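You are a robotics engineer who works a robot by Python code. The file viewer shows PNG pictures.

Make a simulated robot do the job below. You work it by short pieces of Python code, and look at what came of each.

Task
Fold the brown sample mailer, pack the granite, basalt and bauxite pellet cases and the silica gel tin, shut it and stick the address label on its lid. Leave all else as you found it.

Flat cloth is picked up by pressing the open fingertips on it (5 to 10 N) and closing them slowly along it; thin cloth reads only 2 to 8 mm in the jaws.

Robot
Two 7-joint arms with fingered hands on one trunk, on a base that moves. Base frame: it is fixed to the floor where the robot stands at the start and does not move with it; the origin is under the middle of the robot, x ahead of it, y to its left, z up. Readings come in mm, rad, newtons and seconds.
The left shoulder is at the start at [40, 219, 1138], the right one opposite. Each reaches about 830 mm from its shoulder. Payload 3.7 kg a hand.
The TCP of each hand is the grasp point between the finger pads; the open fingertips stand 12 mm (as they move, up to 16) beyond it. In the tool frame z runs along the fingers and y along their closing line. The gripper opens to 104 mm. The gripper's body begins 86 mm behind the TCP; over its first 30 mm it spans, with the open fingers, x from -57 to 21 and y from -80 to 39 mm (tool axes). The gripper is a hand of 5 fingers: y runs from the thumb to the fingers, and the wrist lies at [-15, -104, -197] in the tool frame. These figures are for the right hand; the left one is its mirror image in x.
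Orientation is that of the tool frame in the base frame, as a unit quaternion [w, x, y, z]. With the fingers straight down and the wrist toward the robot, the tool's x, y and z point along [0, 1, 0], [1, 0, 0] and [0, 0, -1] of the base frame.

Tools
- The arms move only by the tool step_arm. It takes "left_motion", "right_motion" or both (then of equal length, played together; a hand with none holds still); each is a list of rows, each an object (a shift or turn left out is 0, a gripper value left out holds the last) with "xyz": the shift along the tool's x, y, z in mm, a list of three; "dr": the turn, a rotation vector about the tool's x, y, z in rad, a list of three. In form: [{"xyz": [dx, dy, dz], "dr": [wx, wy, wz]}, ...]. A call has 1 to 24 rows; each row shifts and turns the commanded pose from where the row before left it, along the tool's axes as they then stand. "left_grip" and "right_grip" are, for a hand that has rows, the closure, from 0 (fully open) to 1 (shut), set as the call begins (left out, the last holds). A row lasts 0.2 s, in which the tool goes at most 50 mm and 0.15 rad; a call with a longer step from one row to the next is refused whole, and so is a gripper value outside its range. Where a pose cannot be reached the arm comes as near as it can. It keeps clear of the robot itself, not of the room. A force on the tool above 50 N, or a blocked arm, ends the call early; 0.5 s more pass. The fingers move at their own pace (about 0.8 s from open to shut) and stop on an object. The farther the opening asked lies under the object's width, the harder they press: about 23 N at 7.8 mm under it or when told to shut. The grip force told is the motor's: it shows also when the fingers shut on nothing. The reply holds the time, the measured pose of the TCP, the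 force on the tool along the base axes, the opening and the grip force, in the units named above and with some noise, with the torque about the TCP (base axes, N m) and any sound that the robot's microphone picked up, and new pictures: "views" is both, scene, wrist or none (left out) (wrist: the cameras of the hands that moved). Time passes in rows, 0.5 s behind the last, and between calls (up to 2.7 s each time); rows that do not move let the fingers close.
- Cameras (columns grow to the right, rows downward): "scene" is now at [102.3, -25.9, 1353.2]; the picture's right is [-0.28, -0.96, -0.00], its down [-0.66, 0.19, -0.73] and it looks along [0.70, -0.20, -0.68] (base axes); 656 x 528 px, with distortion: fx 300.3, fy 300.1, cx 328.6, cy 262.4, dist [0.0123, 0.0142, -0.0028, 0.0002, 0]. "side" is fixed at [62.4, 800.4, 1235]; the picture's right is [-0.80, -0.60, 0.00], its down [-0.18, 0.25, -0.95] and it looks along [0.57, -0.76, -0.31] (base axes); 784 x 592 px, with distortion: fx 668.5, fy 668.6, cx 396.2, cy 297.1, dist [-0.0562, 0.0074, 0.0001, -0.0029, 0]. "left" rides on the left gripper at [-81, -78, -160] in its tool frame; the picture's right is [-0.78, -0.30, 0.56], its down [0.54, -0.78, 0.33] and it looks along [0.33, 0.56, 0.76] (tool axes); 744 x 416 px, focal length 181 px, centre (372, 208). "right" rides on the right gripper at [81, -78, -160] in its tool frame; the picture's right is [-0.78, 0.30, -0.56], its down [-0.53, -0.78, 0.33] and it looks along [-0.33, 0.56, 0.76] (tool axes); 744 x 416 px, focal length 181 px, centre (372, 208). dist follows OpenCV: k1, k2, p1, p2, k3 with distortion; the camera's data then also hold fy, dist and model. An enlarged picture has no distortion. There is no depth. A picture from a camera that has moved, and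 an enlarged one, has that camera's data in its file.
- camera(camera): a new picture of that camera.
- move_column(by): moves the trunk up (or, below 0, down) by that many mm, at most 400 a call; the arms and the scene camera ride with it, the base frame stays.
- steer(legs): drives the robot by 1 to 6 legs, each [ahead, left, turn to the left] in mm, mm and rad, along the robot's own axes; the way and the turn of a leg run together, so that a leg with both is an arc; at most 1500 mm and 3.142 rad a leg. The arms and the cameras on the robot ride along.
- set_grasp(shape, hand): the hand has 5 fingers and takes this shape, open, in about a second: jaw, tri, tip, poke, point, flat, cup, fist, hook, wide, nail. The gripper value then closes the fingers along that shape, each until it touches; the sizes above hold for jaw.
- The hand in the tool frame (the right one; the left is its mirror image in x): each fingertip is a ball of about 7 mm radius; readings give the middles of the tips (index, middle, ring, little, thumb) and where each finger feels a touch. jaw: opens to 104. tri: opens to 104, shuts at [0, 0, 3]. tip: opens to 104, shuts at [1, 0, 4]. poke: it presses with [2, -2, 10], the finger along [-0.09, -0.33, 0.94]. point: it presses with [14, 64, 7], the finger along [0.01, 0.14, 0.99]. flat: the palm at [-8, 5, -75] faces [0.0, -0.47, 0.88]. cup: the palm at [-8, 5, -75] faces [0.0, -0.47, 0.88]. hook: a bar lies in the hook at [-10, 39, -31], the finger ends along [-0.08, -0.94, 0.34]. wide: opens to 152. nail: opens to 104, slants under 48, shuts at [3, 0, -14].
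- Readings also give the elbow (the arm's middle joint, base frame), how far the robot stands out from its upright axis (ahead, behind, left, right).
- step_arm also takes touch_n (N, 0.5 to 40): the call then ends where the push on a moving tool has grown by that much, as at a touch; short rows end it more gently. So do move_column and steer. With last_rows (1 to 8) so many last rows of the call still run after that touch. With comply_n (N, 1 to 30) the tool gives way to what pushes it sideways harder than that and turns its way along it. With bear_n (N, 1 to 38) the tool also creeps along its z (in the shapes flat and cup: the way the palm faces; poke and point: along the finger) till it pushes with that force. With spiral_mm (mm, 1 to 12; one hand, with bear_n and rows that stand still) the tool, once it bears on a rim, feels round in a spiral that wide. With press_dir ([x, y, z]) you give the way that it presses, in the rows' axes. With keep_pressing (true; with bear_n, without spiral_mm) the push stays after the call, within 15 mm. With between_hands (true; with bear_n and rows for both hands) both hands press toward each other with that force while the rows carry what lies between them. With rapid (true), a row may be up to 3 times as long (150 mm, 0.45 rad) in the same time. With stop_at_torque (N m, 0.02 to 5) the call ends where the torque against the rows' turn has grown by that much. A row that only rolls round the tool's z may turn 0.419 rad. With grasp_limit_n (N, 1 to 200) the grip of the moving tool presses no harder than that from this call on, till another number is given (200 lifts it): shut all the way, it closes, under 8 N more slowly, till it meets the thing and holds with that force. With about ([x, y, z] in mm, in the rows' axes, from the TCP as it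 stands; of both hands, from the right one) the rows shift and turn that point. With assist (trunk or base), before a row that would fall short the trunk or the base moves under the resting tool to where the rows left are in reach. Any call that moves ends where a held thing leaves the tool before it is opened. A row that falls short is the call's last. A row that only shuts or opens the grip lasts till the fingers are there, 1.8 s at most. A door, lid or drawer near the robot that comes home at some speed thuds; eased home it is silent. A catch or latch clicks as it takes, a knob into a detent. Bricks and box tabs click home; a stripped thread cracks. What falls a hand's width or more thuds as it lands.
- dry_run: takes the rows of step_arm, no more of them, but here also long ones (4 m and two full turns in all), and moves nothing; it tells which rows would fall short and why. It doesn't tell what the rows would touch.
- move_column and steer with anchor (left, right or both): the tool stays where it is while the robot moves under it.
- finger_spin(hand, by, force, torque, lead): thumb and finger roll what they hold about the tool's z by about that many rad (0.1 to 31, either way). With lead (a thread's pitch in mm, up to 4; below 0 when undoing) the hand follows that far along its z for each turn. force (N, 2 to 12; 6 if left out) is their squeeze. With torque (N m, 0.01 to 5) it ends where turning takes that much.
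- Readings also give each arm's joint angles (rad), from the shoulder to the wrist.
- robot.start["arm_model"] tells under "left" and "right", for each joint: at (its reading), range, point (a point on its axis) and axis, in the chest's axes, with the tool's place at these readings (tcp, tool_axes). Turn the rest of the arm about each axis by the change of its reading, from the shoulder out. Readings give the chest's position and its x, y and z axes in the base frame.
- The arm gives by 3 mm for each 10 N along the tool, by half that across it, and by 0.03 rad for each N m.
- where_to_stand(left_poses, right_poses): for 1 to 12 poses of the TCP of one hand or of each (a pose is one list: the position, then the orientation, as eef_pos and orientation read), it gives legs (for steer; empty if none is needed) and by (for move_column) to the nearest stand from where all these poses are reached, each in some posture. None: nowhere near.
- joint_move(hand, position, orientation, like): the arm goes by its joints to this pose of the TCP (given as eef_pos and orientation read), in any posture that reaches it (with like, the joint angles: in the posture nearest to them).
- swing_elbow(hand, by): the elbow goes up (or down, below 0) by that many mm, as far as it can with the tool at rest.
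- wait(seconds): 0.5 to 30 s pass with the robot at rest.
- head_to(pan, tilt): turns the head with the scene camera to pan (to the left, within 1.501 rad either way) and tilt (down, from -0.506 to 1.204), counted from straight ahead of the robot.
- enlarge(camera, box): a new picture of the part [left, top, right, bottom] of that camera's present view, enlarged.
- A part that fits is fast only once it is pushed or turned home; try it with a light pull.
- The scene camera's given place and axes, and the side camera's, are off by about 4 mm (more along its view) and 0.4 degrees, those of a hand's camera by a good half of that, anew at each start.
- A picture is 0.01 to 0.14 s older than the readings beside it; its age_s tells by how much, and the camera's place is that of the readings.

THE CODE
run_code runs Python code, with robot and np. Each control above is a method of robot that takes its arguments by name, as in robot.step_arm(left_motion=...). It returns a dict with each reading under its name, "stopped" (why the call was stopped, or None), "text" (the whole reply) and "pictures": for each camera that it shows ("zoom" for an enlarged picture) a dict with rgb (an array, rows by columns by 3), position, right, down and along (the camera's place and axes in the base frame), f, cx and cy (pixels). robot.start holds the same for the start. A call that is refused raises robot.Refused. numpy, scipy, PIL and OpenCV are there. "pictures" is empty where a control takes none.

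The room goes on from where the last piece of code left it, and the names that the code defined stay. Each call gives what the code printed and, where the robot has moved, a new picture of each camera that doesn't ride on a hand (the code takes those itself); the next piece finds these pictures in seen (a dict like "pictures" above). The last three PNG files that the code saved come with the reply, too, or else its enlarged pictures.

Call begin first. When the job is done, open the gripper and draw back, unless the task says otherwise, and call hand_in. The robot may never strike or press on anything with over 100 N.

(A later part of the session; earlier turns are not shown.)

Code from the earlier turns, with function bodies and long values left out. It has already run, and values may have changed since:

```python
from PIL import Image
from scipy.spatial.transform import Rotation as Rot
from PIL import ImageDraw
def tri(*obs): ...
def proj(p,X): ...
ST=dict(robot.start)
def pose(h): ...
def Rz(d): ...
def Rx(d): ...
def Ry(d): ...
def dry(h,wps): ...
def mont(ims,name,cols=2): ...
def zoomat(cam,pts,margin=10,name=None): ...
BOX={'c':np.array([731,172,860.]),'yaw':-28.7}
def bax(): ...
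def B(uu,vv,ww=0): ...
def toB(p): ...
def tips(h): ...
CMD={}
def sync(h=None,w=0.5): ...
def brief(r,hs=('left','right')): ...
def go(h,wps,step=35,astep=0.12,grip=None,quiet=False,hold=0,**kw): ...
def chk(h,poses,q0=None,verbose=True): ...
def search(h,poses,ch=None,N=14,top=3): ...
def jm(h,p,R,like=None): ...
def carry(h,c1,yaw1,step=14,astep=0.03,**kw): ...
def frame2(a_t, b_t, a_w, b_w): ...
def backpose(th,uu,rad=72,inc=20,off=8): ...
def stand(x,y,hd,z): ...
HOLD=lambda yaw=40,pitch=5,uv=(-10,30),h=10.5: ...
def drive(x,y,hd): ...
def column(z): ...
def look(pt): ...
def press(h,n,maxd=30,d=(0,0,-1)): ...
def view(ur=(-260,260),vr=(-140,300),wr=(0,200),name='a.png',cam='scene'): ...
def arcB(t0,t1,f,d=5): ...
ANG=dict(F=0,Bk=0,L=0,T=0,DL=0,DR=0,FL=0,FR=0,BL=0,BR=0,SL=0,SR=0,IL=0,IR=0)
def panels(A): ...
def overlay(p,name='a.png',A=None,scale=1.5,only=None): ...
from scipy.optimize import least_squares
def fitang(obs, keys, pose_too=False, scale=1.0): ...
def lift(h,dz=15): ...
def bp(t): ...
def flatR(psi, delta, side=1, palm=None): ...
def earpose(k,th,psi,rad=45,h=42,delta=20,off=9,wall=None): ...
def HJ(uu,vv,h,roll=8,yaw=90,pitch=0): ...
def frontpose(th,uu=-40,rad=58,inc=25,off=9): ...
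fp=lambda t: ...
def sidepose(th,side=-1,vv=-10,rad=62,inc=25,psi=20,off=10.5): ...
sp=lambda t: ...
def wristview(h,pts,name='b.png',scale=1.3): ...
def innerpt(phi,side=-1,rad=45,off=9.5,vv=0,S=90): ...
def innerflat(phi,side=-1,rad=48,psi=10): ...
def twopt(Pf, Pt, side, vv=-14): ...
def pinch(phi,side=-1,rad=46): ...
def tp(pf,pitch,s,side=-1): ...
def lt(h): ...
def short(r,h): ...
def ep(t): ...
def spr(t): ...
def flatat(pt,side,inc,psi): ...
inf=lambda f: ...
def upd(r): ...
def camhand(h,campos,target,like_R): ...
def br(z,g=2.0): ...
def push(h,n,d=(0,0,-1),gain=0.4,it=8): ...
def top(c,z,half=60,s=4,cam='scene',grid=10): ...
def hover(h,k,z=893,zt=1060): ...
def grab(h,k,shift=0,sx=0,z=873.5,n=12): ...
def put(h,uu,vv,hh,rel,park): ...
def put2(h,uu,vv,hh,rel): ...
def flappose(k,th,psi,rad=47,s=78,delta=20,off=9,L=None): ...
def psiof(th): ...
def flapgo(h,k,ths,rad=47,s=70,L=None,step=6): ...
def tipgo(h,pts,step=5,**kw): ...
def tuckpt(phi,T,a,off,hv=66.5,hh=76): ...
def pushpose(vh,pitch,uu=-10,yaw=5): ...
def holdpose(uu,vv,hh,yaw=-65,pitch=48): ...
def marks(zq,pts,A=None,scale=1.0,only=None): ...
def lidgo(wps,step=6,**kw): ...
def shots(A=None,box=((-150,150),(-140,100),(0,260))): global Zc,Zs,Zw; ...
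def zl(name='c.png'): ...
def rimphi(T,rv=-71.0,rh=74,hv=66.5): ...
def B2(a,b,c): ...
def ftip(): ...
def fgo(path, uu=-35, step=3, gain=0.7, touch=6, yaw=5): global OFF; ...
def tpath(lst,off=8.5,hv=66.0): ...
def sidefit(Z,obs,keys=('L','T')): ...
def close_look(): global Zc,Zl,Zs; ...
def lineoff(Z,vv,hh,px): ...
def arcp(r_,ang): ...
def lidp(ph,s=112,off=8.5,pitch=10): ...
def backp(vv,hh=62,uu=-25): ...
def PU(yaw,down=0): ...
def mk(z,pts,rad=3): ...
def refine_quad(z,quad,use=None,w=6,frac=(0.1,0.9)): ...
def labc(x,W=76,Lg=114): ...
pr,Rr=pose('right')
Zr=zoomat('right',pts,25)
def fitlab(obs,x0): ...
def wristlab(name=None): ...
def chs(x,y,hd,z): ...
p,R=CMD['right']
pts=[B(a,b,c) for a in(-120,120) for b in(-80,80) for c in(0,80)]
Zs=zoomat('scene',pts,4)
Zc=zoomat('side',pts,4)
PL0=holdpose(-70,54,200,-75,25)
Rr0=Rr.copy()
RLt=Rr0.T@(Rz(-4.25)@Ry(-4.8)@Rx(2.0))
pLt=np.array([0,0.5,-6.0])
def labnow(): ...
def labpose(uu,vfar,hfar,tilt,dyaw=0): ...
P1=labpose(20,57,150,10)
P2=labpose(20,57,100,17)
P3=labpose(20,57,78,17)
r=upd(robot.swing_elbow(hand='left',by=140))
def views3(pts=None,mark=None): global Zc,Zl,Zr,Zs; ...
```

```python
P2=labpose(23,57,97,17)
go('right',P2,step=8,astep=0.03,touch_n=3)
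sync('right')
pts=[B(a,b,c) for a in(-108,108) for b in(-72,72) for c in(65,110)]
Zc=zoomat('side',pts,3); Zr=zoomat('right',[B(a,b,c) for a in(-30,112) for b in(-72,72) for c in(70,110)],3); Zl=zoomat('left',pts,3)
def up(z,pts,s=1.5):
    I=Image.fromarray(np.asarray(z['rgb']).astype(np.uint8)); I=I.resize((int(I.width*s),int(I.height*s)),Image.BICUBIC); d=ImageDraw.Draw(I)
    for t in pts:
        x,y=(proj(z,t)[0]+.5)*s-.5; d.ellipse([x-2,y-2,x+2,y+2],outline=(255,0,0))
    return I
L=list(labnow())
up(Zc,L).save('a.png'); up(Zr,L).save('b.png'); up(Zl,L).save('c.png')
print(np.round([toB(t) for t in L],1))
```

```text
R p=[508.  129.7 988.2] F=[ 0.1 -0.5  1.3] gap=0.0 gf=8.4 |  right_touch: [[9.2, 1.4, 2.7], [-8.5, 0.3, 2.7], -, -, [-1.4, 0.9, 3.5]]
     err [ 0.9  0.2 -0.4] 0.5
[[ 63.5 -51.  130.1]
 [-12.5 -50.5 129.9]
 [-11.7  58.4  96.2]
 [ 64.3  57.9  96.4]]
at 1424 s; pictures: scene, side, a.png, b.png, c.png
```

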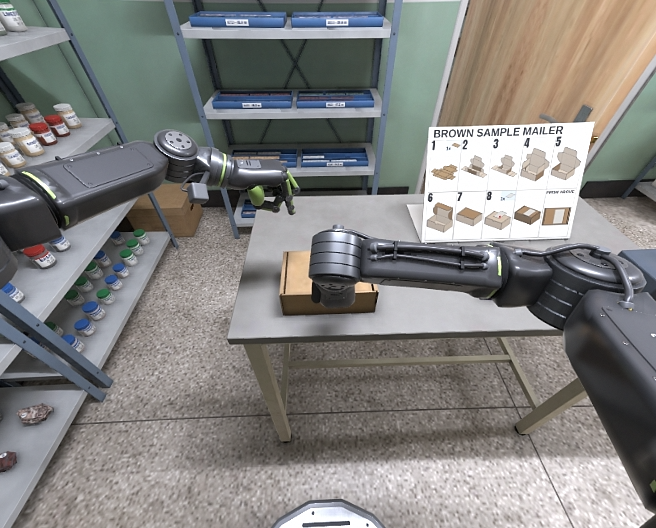

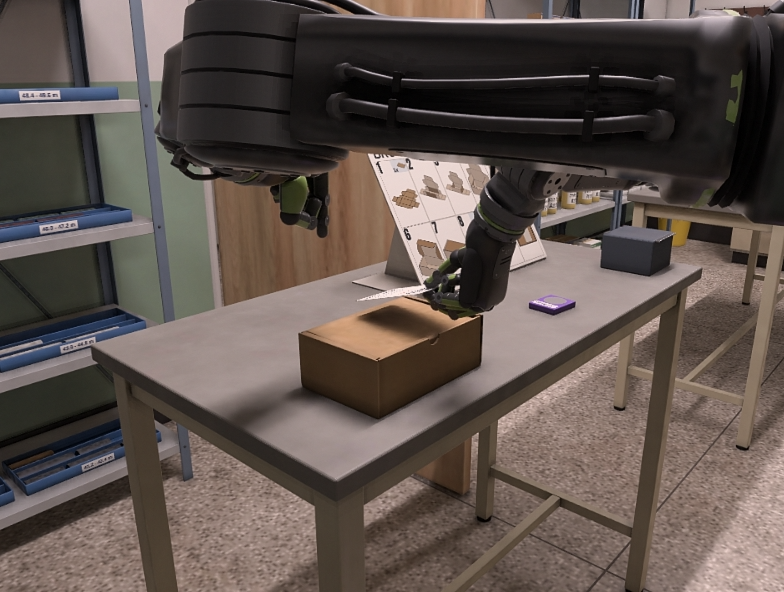

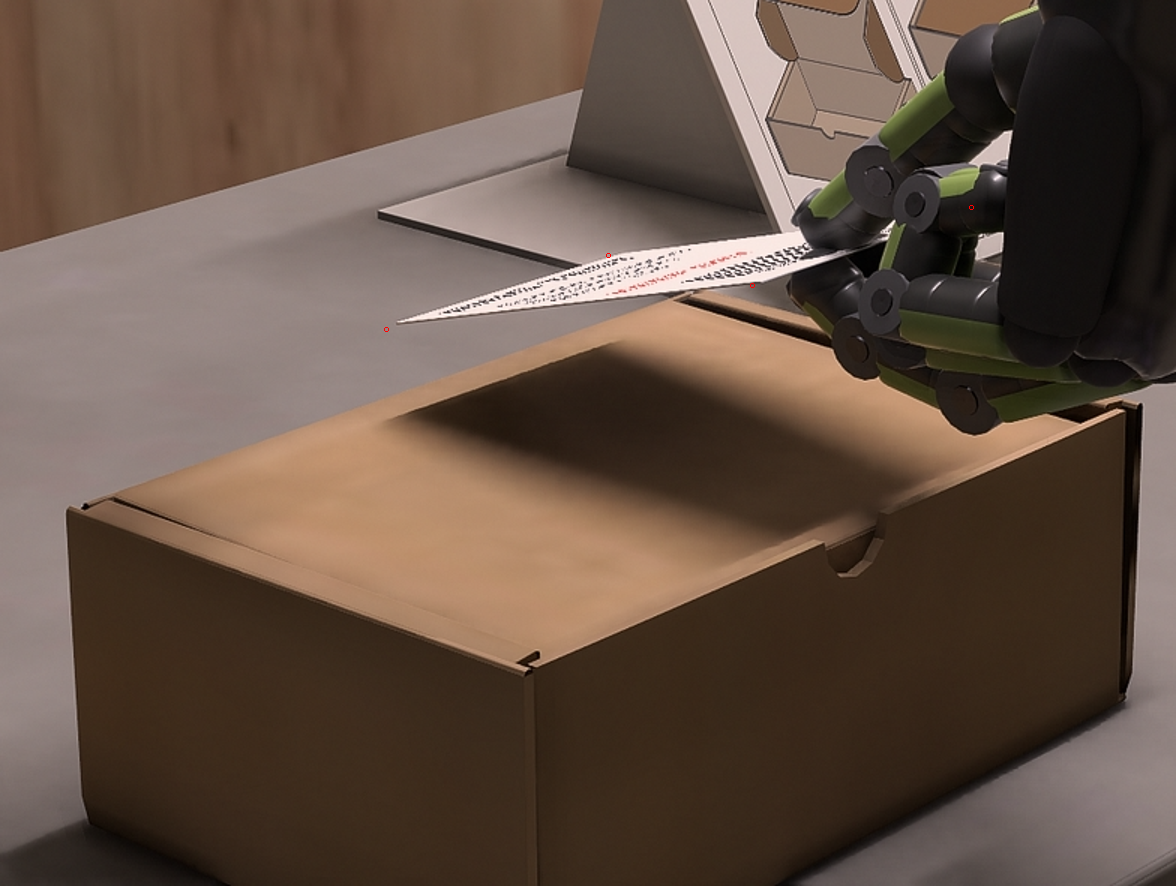

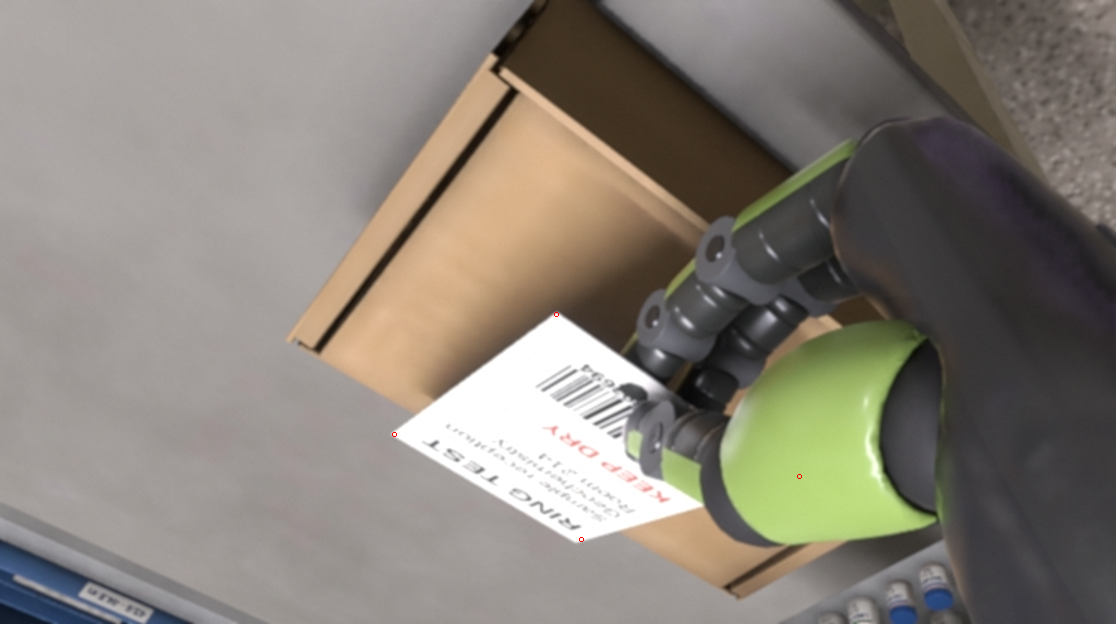

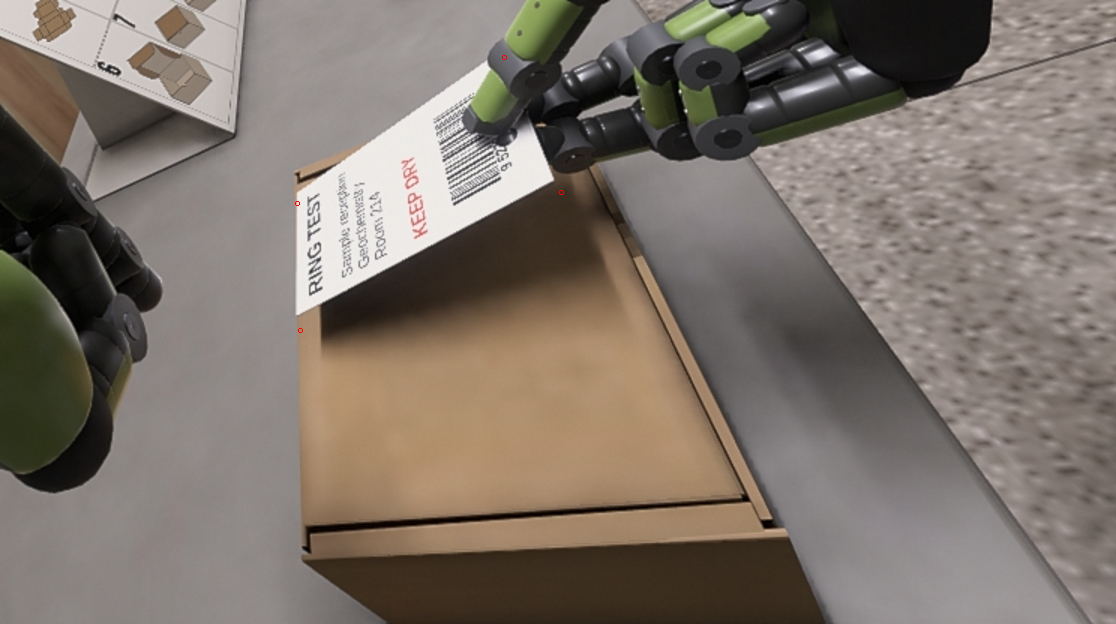

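```python
CO={'FR':(105.3,-67.5,76),'FL':(-105.3,-67.5,76),'BR':(104.7,67.5,76),'BL':(-104.7,67.5,76)}
def camfix(z,d):
    q=dict(z); Rd=Rot.from_rotvec(d[3:]).as_matrix(); q['position']=np.array(z['position'])+d[:3]
    for k in('right','down','along'): q[k]=Rd@np.array(z[k])
    return q
def relfit(obs,x0,s=1.5,flat=False):
    # obs: (pic,{corner:uv},{label idx:uv}); x: near-centre u,v,h, dyaw, tilt, roll
    def lab(x):
        return labc(list(B(*x[:3]))+[BOX['yaw']+x[3],x[4],x[5]])
    def f(X):
        Lq=lab(X[:6]); out=[]
        for i,(z,cs,ls) in enumerate(obs):
            d=X[6+6*i:12+6*i]; q=camfix(z,d)
            for k,uv in cs.items(): out.append((proj(q,B(*CO[k]))[0]-((np.array(uv)+.5)/s-.5))/1.2)
            for k,uv in ls.items(): out.append((proj(q,Lq[k])[0]-((np.array(uv)+.5)/s-.5))/1.0)
            out.append(d[:3]/6); out.append(d[3:]/0.01)
        return np.concatenate(out)
    r=least_squares(f,list(x0)+[0]*6*len(obs),x_scale=[1]*6+[1,1,1,.003,.003,.003]*len(obs))
    C=np.array([toB(t) for t in lab(r.x[:6])])
    print('x',np.round(r.x[:6],1),'rms',np.round(np.sqrt((r.fun**2).mean()),2),'max',np.round(np.abs(r.fun).max(),1)); print(np.round(C,1)); print('far centre',np.round(C[2:].mean(0),1))
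    return r.x[:6],C,[camfix(z,r.x[6+6*i:12+6*i]) for i,(z,_,_) in enumerate(obs)]
obs=[(Zr,{'FR':(492,55),'BR':(288,340),'BL':(738,599)},{0:(557,313),3:(393,434),2:(580,542)}),
     (Zl,{'FL':(790,532),'BL':(303,560),'BR':(295,171)},{2:(297,315),3:(297,192),1:(553,181)}),
     (Zc,{'BL':(67,508),'FL':(527,676),'FR':(1140,404),'BR':(700,290)},{2:(397,323),3:(606,255),1:(755,282)})]
x,C,cams=relfit(obs,[22,-51,130,0,17,0])
for o in obs: relfit([o],[22,-51,130,0,17,0])
print('pred far',np.round(toB(labnow()[2:].mean(0)),1))
```

```text
x [ 21.2 -52.6 131.2  -0.2  16.8   0.6] rms 1.17 max 4.5
[[ 59.2 -52.8 130.8]
 [-16.8 -52.3 131.6]
 [-16.4  56.8  98.7]
 [ 59.6  56.3  97.9]]
far centre [21.6 56.6 98.3]
x [ 23.4 -57.3 135.2   0.1  17.3   0.8] rms 0.43 max 1.0
[[ 61.4 -57.3 134.7]
 [-14.6 -57.2 135.7]
 [-14.9  51.6 101.8]
 [ 61.1  51.5 100.8]]
far centre [ 23.1  51.6 101.3]
x [ 20.6 -53.8 129.9  -1.4  16.6  -0.2] rms 0.5 max 1.8
[[ 58.6 -54.8 130. ]
 [-17.4 -52.9 129.8]
 [-14.7  56.3  97.2]
 [ 61.3  54.4  97.4]]
far centre [23.3 55.3 97.3]
x [ 51.6 -25.6 118.6   0.8  16.7   0.6] rms 0.52 max 1.1
[[ 89.6 -25.2 118.3]
 [ 13.6 -26.  119. ]
 [ 12.1  83.1  86.2]
 [ 88.1  84.   85.4]]
far centre [50.1 83.5 85.8]
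pred far [26.3 58.2 96.3]
at 1424 s; pictures: none, as the robot has not moved
```

```python
cr,cl,cc=cams
g=lambda uv:(np.array(uv)+.5)/1.5-.5
for a,b in [((856,349),(573,155)),((966,400),(670,138))]:
    X,e=tri((cc,g(a)),(cl,g(b))); print(np.round(toB(X),1),e)
print(np.round([toB(t) for t in tips('right')],1))
pts=[B(a,b,c) for a in(0,45) for b in(-120,-30) for c in(60,150)]
z1=zoomat('left',pts,3); z2=zoomat('side',pts,3)
mont([Image.fromarray(z1['rgb']),Image.fromarray(z2['rgb'])],'a.png')
for yw,pt in [(-75,25),(-70,30),(-65,35)]:
    print(yw,pt); chk('left',[holdpose(24,54,130,yw,pt),holdpose(24,54,86,yw,pt)])
r=dry('left',[holdpose(24,54,130,-70,30),holdpose(24,54,86,-70,30)])
```

```text
[  8.3 -59.8 112.8] [0.7, 0.7]
[  9.  -87.5 106.6] [0.5, 0.5]
[[  35.3  -44.3  121.8]
 [  16.8  -43.7  121.4]
 [  -0.2 -105.1  155.8]
 [ -11.9 -109.4  158.2]
 [  24.9  -40.6  132.3]]
-75 25
[608. 123. 993.] e=0.000 [ 1.5   0.26 -1.79  0.89  2.74 -0.68 -1.32] elbow [ 360.  471. 1191.]
[608. 123. 949.] e=0.000 [ 1.41  0.23 -1.76  0.8   2.75 -0.69 -1.41] elbow [ 357.  461. 1162.]
-70 30
[608. 124. 992.] e=0.000 [ 1.46  0.34 -1.75  1.03  2.76 -0.52 -1.34] elbow [ 355.  496. 1179.]
[608. 124. 948.] e=0.000 [ 1.36  0.31 -1.7   0.94  2.76 -0.53 -1.44] elbow [ 352.  486. 1148.]
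-65 35
[608. 124. 992.] e=0.001 [ 1.39  0.4  -1.68  1.14  2.78 -0.36 -1.38] elbow [ 348.  515. 1162.]
[608. 124. 948.] e=0.000 [ 1.28  0.37 -1.61  1.06  2.77 -0.39 -1.49] elbow [ 342.  505. 1128.]
every row is in reach
left fingertips at the last pose, as now bent (base frame): [[605.0, 122.0, 945.0], [608.0, 152.0, 986.0], [622.0, 164.0, 991.0], [633.0, 171.0, 997.0], [595.0, 144.0, 981.0]]
at 1424 s; pictures: scene, side, a.png
```

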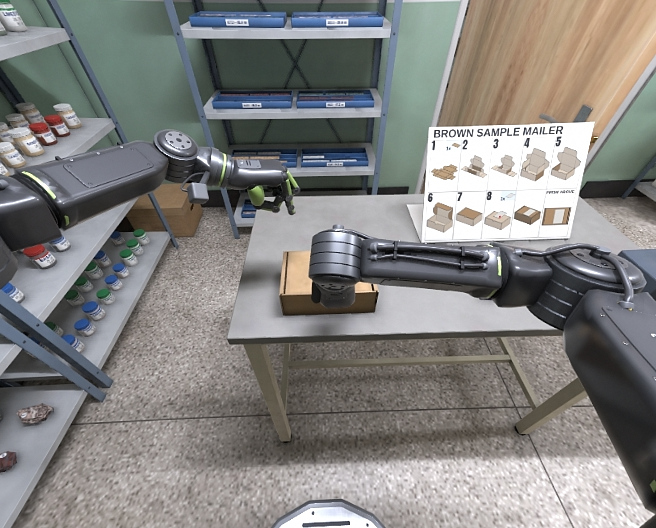

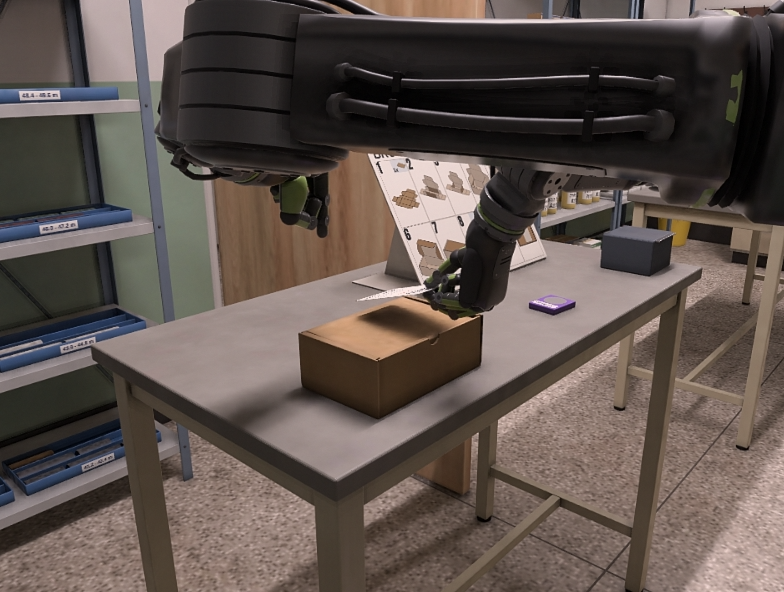

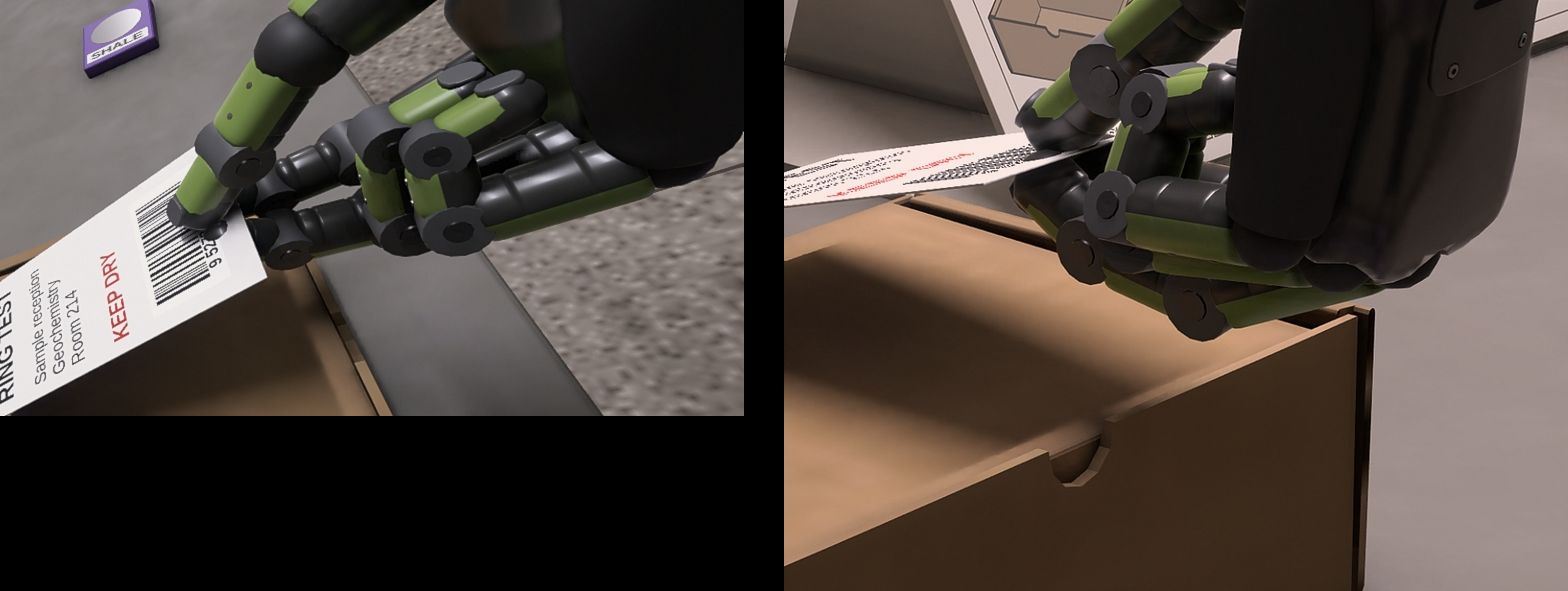

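```python
u,v,w=bax()
Ptar=(P2[0]-1.0*u+1.2*v+[0,0,-18.5],P2[1])
go('left',[holdpose(-20,54,160,-70,30),holdpose(24,54,125,-70,30)],step=10,astep=0.04,touch_n=3)
print(ST['left_elbow'],ST['left_joint angles'])
CMD['right']=P2
go('right',Ptar,step=3,touch_n=2)
upd(robot.wait(seconds=0.5))
def look3():
    global Zc,Zr,Zl
    pts=[B(a,b,c) for a in(-108,108) for b in(-72,72) for c in(65,110)]
    Zc=zoomat('side',pts,3); Zr=zoomat('right',[B(a,b,c) for a in(-60,112) for b in(-72,72) for c in(70,110)],3); Zl=zoomat('left',pts,3)
    L=list(labnow())+[tips('left')[0]]
    up(Zc,L).save('a.png'); up(Zr,L).save('b.png'); up(Zl,L).save('c.png')
    print(np.round([toB(t) for t in L],1))
look3()
```

```text
L p=[607.2 125.4 985.9] F=[-0.7  0.2 -0.3] gap=0.2 gf=0.0 |  right_touch: [[8.8, 0.9, 3.1], [-7.6, 1.0, 3.7], -, -, [-0.3, 0.9, 3.1]]
     err [-0.8  1.9 -1.4] 0.6
[344.5, 497.3, 1142.8] [1.335, 0.356, -1.487, 1.03, 2.384, -0.595, -1.154]
R p=[509.4 130.8 971.2] F=[-0.6 -0.3 -0.2] gap=0.0 gf=7.8 |  right_touch: [[8.9, 1.2, 2.6], [-7.9, 0.2, 3.5], -, -, [0.4, -0.1, 3.2]]
     err [1.  0.4 1.1] 0.3
[[ 62.4 -49.7 113. ]
 [-13.6 -49.2 112.9]
 [-12.9  59.7  79.4]
 [ 63.1  59.3  79.5]
 [ 24.2  51.8 123.2]]
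at 1432 s; pictures: scene, side, a.png, b.png, c.png
```

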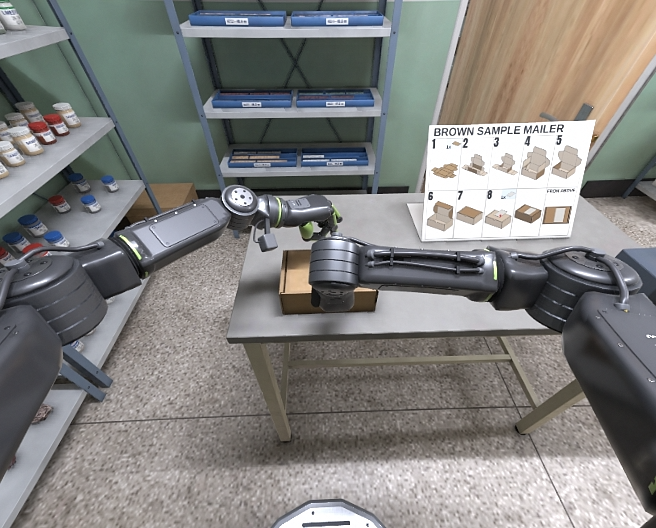

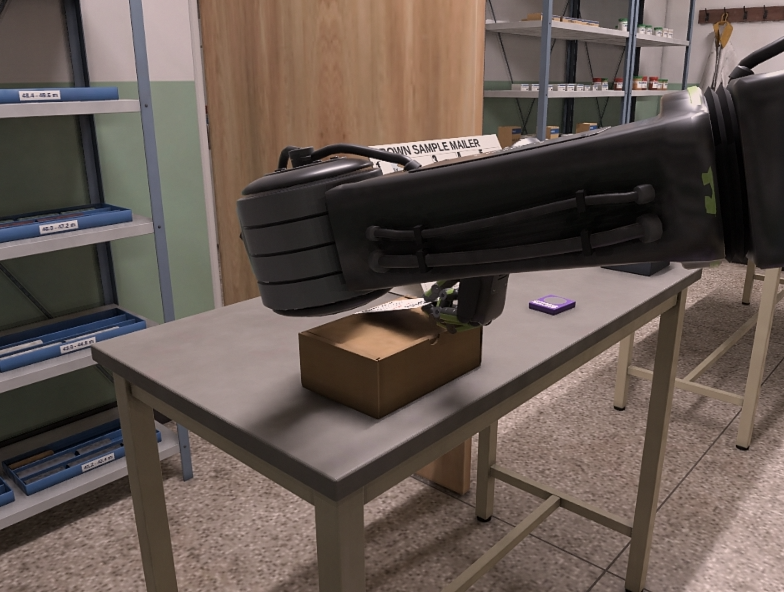

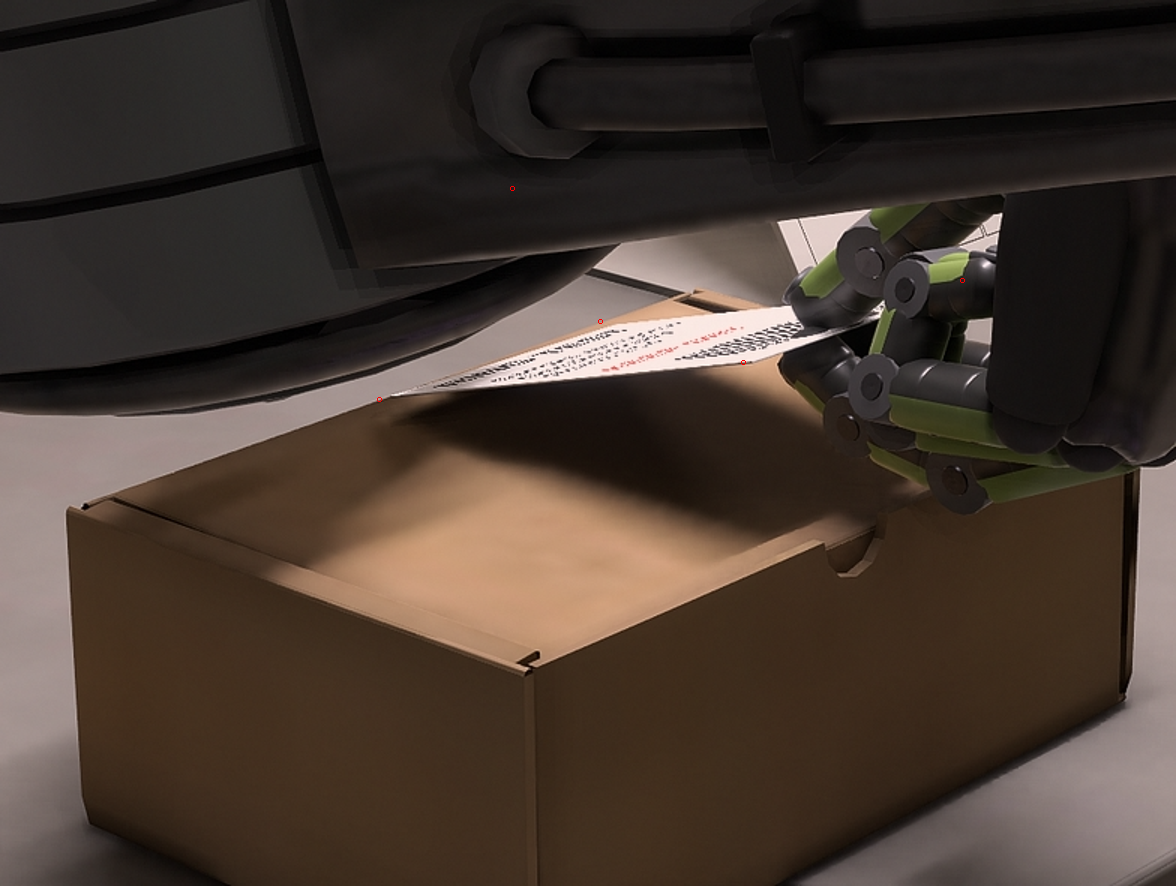

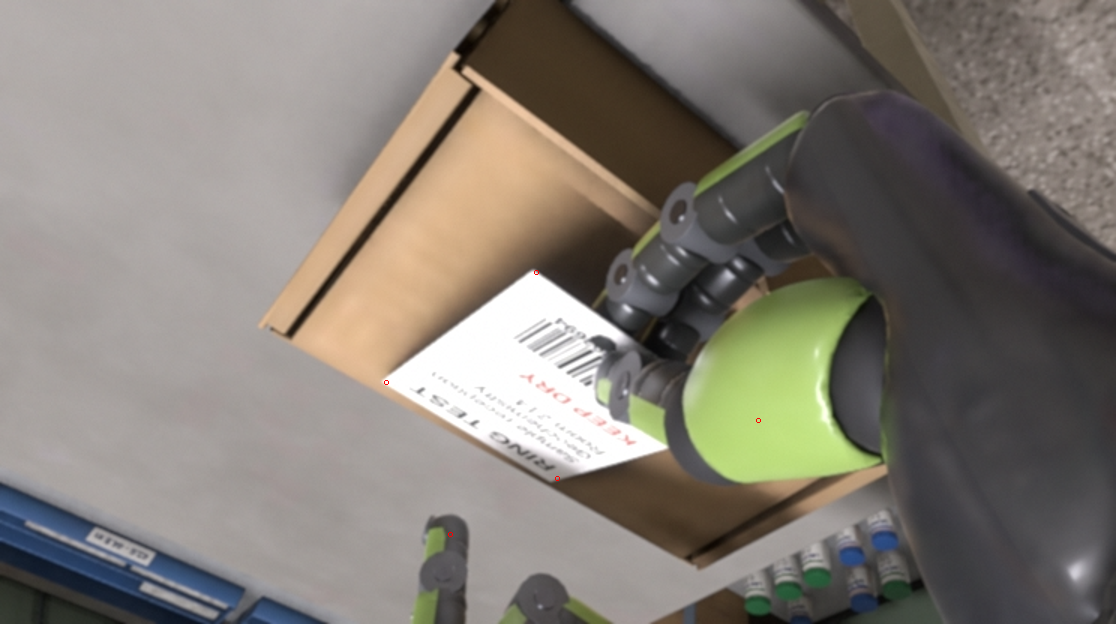

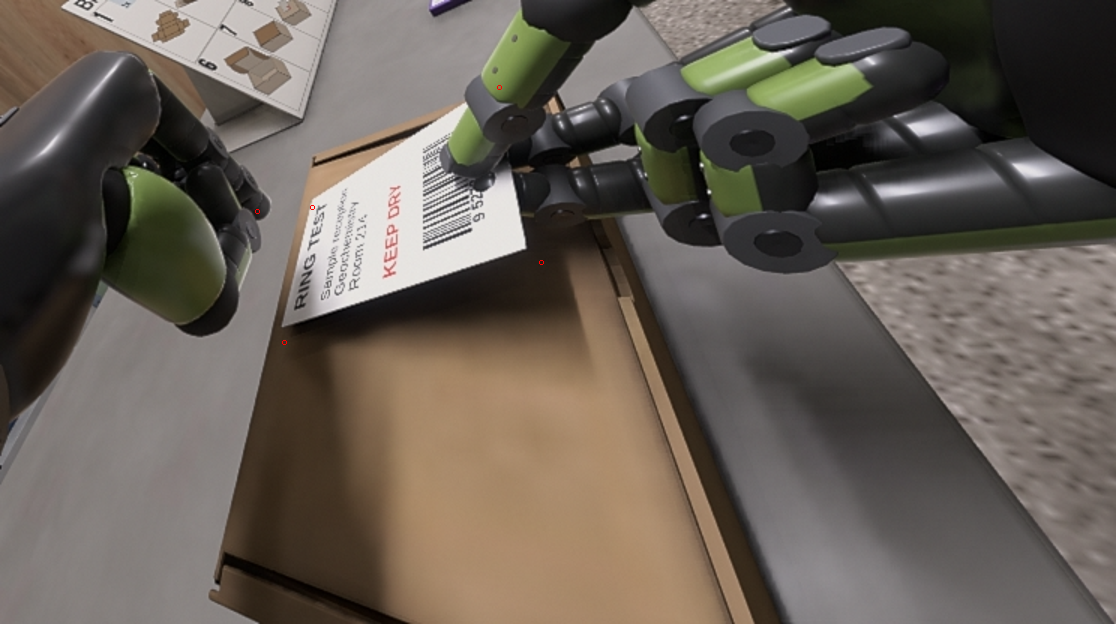

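```python
obs=[(Zr,{'FR':(454,52),'BR':(259,326),'BL':(697,569)},{0:(536,269),3:(383,381),2:(555,480)}),
     (Zl,{'BL':(209,595),'BR':(313,153)},{2:(282,326),3:(310,202),1:(526,248)}),
     (Zc,{'BL':(67,508),'FL':(527,676),'BR':(700,290)},{2:(390,396),3:(598,328),1:(748,363)})]
x,C,cams=relfit(obs,[21,-51,113,0,17,0])
X,e=tri((cams[0],g((447,534))),(cams[1],g((254,204)))); print('left tip',np.round(toB(X),1),e,'reported',np.round(toB(tips('left')[0]),1))
print(np.round(np.array(cams[1]['position'])-Zl['position'],1), np.round(np.array(cams[0]['position'])-Zr['position'],1))
```

```text
x [ 20.8 -51.  112.8   0.2  16.8   1.4] rms 1.17 max 4.2
[[ 58.7 -51.2 111.9]
 [-17.2 -50.9 113.6]
 [-17.6  58.2  80.7]
 [ 58.4  58.   79. ]]
far centre [20.4 58.1 79.8]
left tip [ 19.5  51.7 123.4] [0.3, 0.3] reported [ 24.2  51.8 123.2]
[-3.7  8.8  2.3] [-2.2  1.1  3.7]
at 1432 s; pictures: none, as the robot has not moved
```

```python
pr_before=pose('right')[0].copy()
tl0=toB(tips('left')[0]); offL=tl0-np.array([19.5,51.7,123.4])
p,R=CMD['left']
go('left',(p+0.8*u+1.8*v+[0,0,-29],R),step=4,touch_n=2)
p,R=CMD['right']
go('right',(p-0.5*v+[0,0,-2.8],R),step=1,hold=1)
upd(robot.wait(seconds=0.5))
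print('right moved',np.round(toB(pose('right')[0])-toB(pr_before),1),'left tip',np.round(toB(tips('left')[0])-offL,1))
look3()
```

```text
L p=[608.8 124.4 956.3] F=[-0.8 -0.3 -0.1] gap=0.2 gf=0.1 |  right_touch: [[8.1, 0.7, 3.1], [-7.4, -0.6, 3.3], -, -, [0.0, 0.4, 2.8]]
     err [-0.9  1.8 -2. ] 0.6
R p=[507.9 128.5 968. ] F=[-0.6 -0.1  0.6] gap=0.0 gf=7.8 |  right_touch: [[9.2, 0.9, 3.5], [-7.6, -0.1, 2.8], -, -, [-1.0, -0.2, 3.6]]
     err [ 0.  -2.   0.7] 0.4
right moved [ 2.5 -1.2 -3.2] left tip [20.8 53.5 93.8]
[[ 64.9 -50.9 109.8]
 [-11.1 -50.4 109.7]
 [-10.4  58.5  76.2]
 [ 65.6  58.1  76.3]
 [ 25.4  53.6  93.6]]
at 1436 s; pictures: scene, side, a.png, b.png, c.png
```

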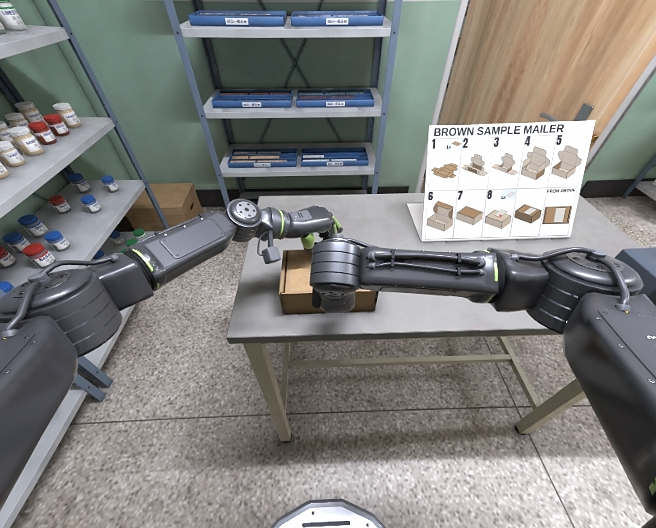

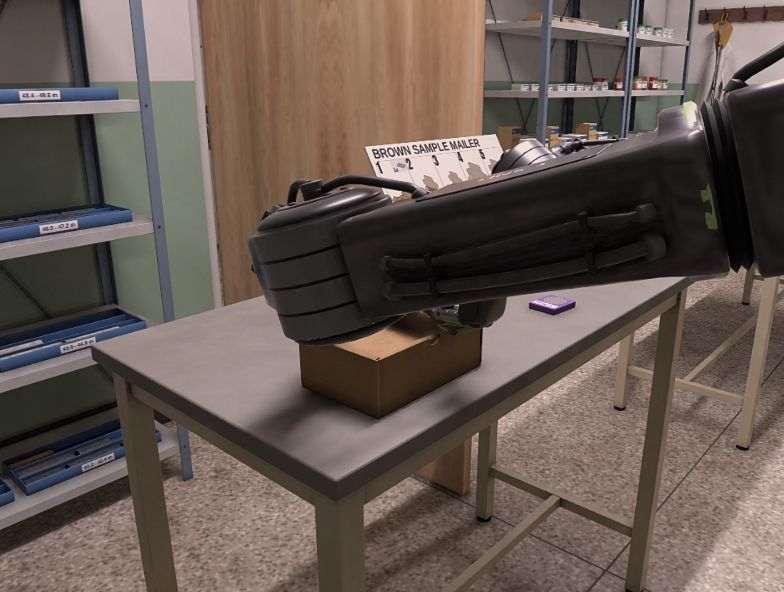

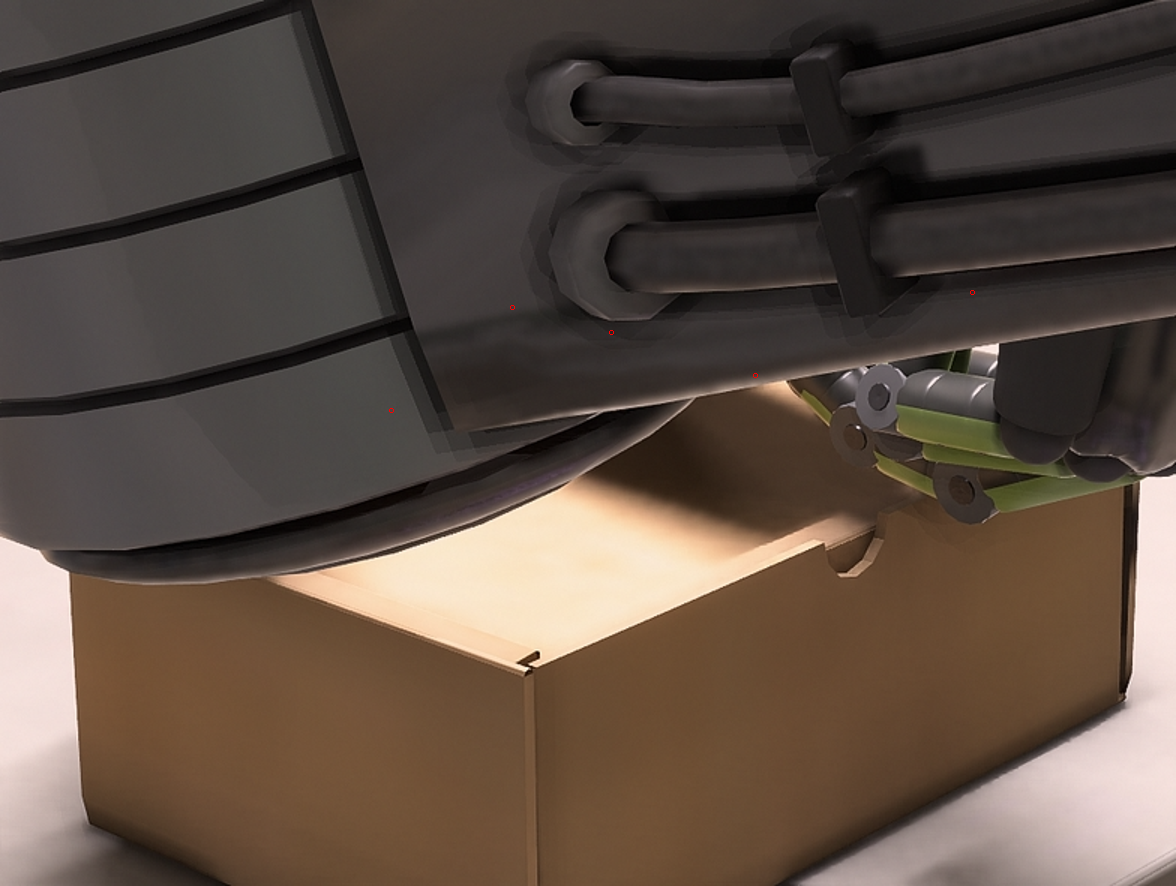

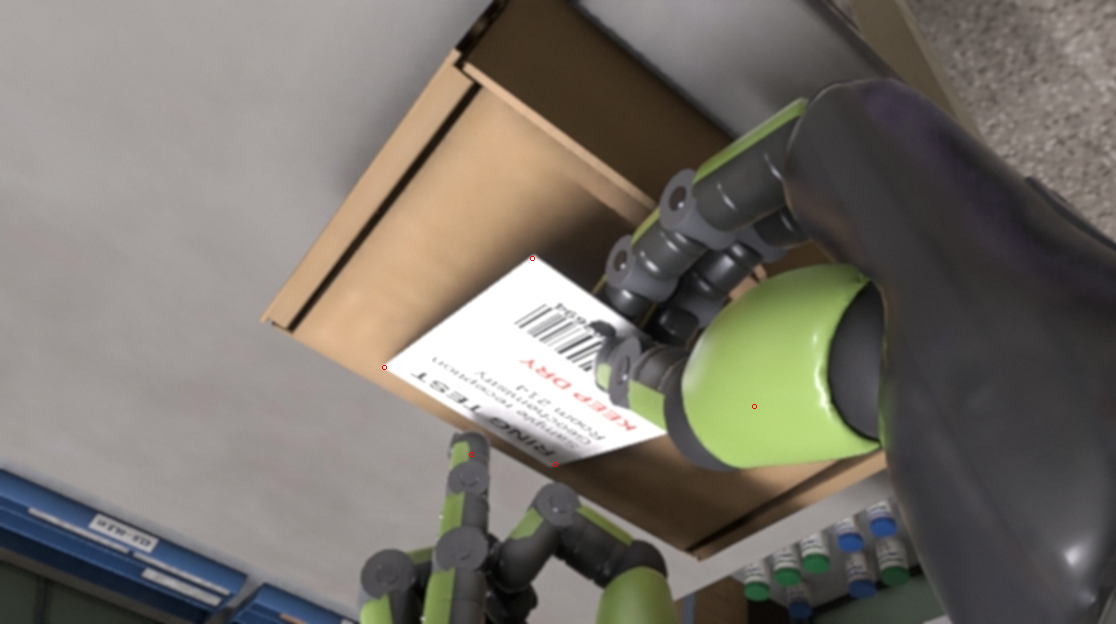

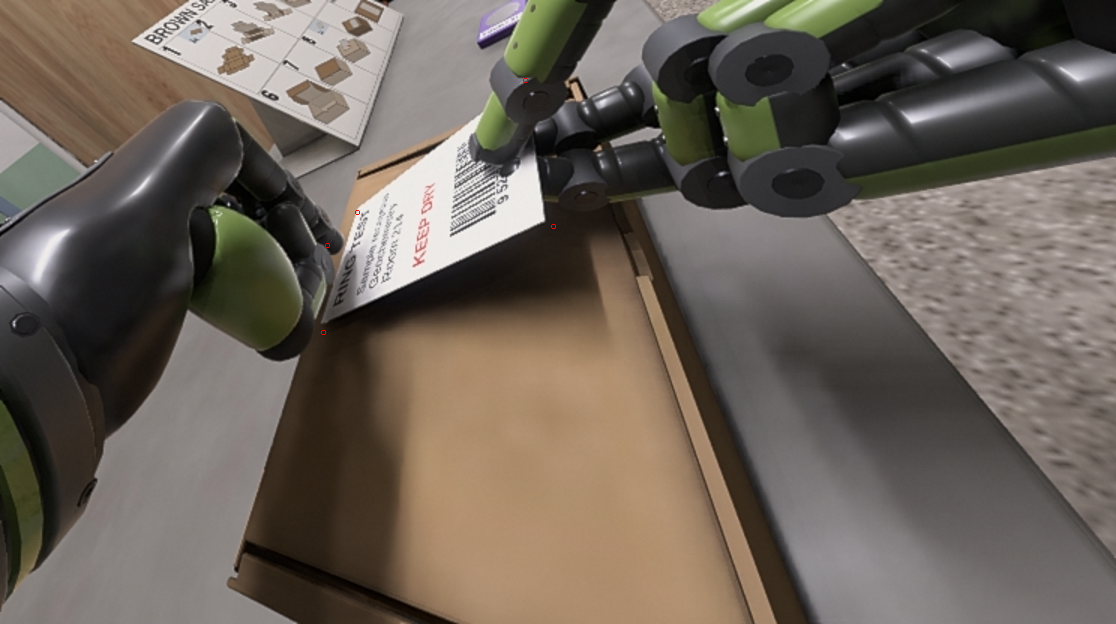

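```python
obs=[(Zr,{'FR':(455,49),'BR':(261,321),'BL':(699,561)},{0:(532,255),3:(382,367),2:(553,466)}),
     (Zl,{'BL':(227,583),'BR':(359,170),'FR':(578,78)},{2:(324,324),3:(357,209),1:(546,222)})]
x,C,cams=relfit(obs,[21,-51,110,0,17,0])
X,e=tri((cams[0],g((469,452))),(cams[1],g((325,238)))); print('left tip',np.round(toB(X),1),e,'reported',np.round(toB(tips('left')[0]),1))
ps=[]
for k in range(3):
    upd(robot.wait(seconds=0.5)); ps.append(toB(pose('right')[0])-toB(pr_before))
print(np.round(ps,1))
```

```text
x [ 23.6 -53.2 110.5   0.1  16.6   0.7] rms 0.6 max 1.4
[[ 61.6 -53.3 110. ]
 [-14.4 -53.2 110.9]
 [-14.6  56.1  78.3]
 [ 61.4  56.   77.5]]
far centre [23.4 56.  77.9]
left tip [21.9 51.4 95.9] [1.5, 1.5] reported [25.4 53.6 93.6]
[[ 2.6 -1.1 -3.1]
 [ 2.6 -1.1 -3.1]
 [ 2.5 -1.1 -3.1]]
at 1437 s; pictures: scene, side
```

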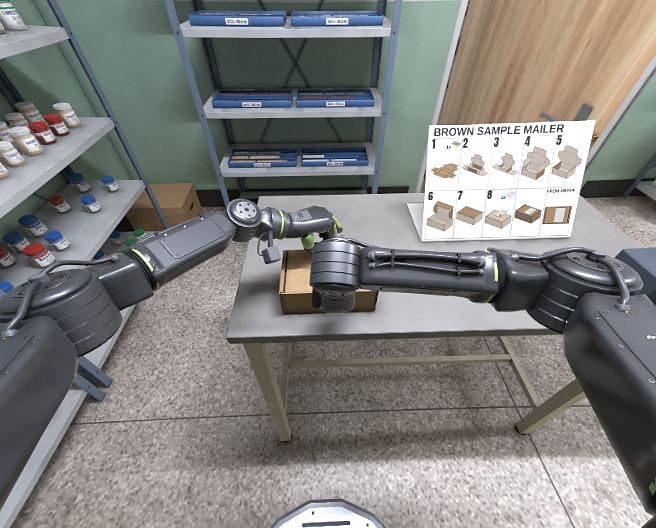

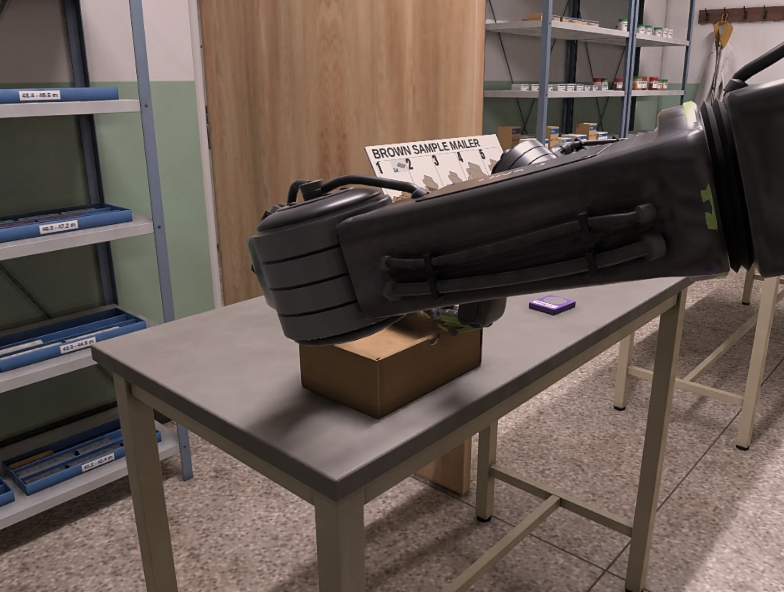

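```python
def relR(): return toB(pose('right')[0])-toB(pr_before)
def nudge(h,du,dv,dh):
    p,R=CMD[h]; go(h,(p+du*u+dv*v+[0,0,dh],R),step=1.5,quiet=True,hold=1)
nudge('right',0,0,2.0); print(np.round(relR(),1))
for k in range(4):
    e=np.array([-0.3,-0.2,-1.0])-relR()
    if np.abs(e[:2]).max()<0.6: break
    nudge('right',*(0.7*e)); print(np.round(relR(),1))
nudge('right',0,0,-2.9-relR()[2]); print(np.round(relR(),1), 'left tip',np.round(toB(tips('left')[0])-offL,1))
look3()
```

```text
[ 1.8 -1.9 -2.2]
[ 0.6 -1.4 -1.9]
[-0.   0.5  1.2]
[-1.3  0.3 -1.8]
[ 1.  -0.3 -0.9]
[ 0.2 -0.4 -3.1] left tip [20.8 53.5 93.8]
[[ 62.7 -50.1 110. ]
 [-13.3 -49.6 109.8]
 [-12.5  59.3  76.1]
 [ 63.5  58.8  76.3]
 [ 25.4  53.6  93.6]]
at 1442 s; pictures: scene, side, a.png, b.png, c.png
```

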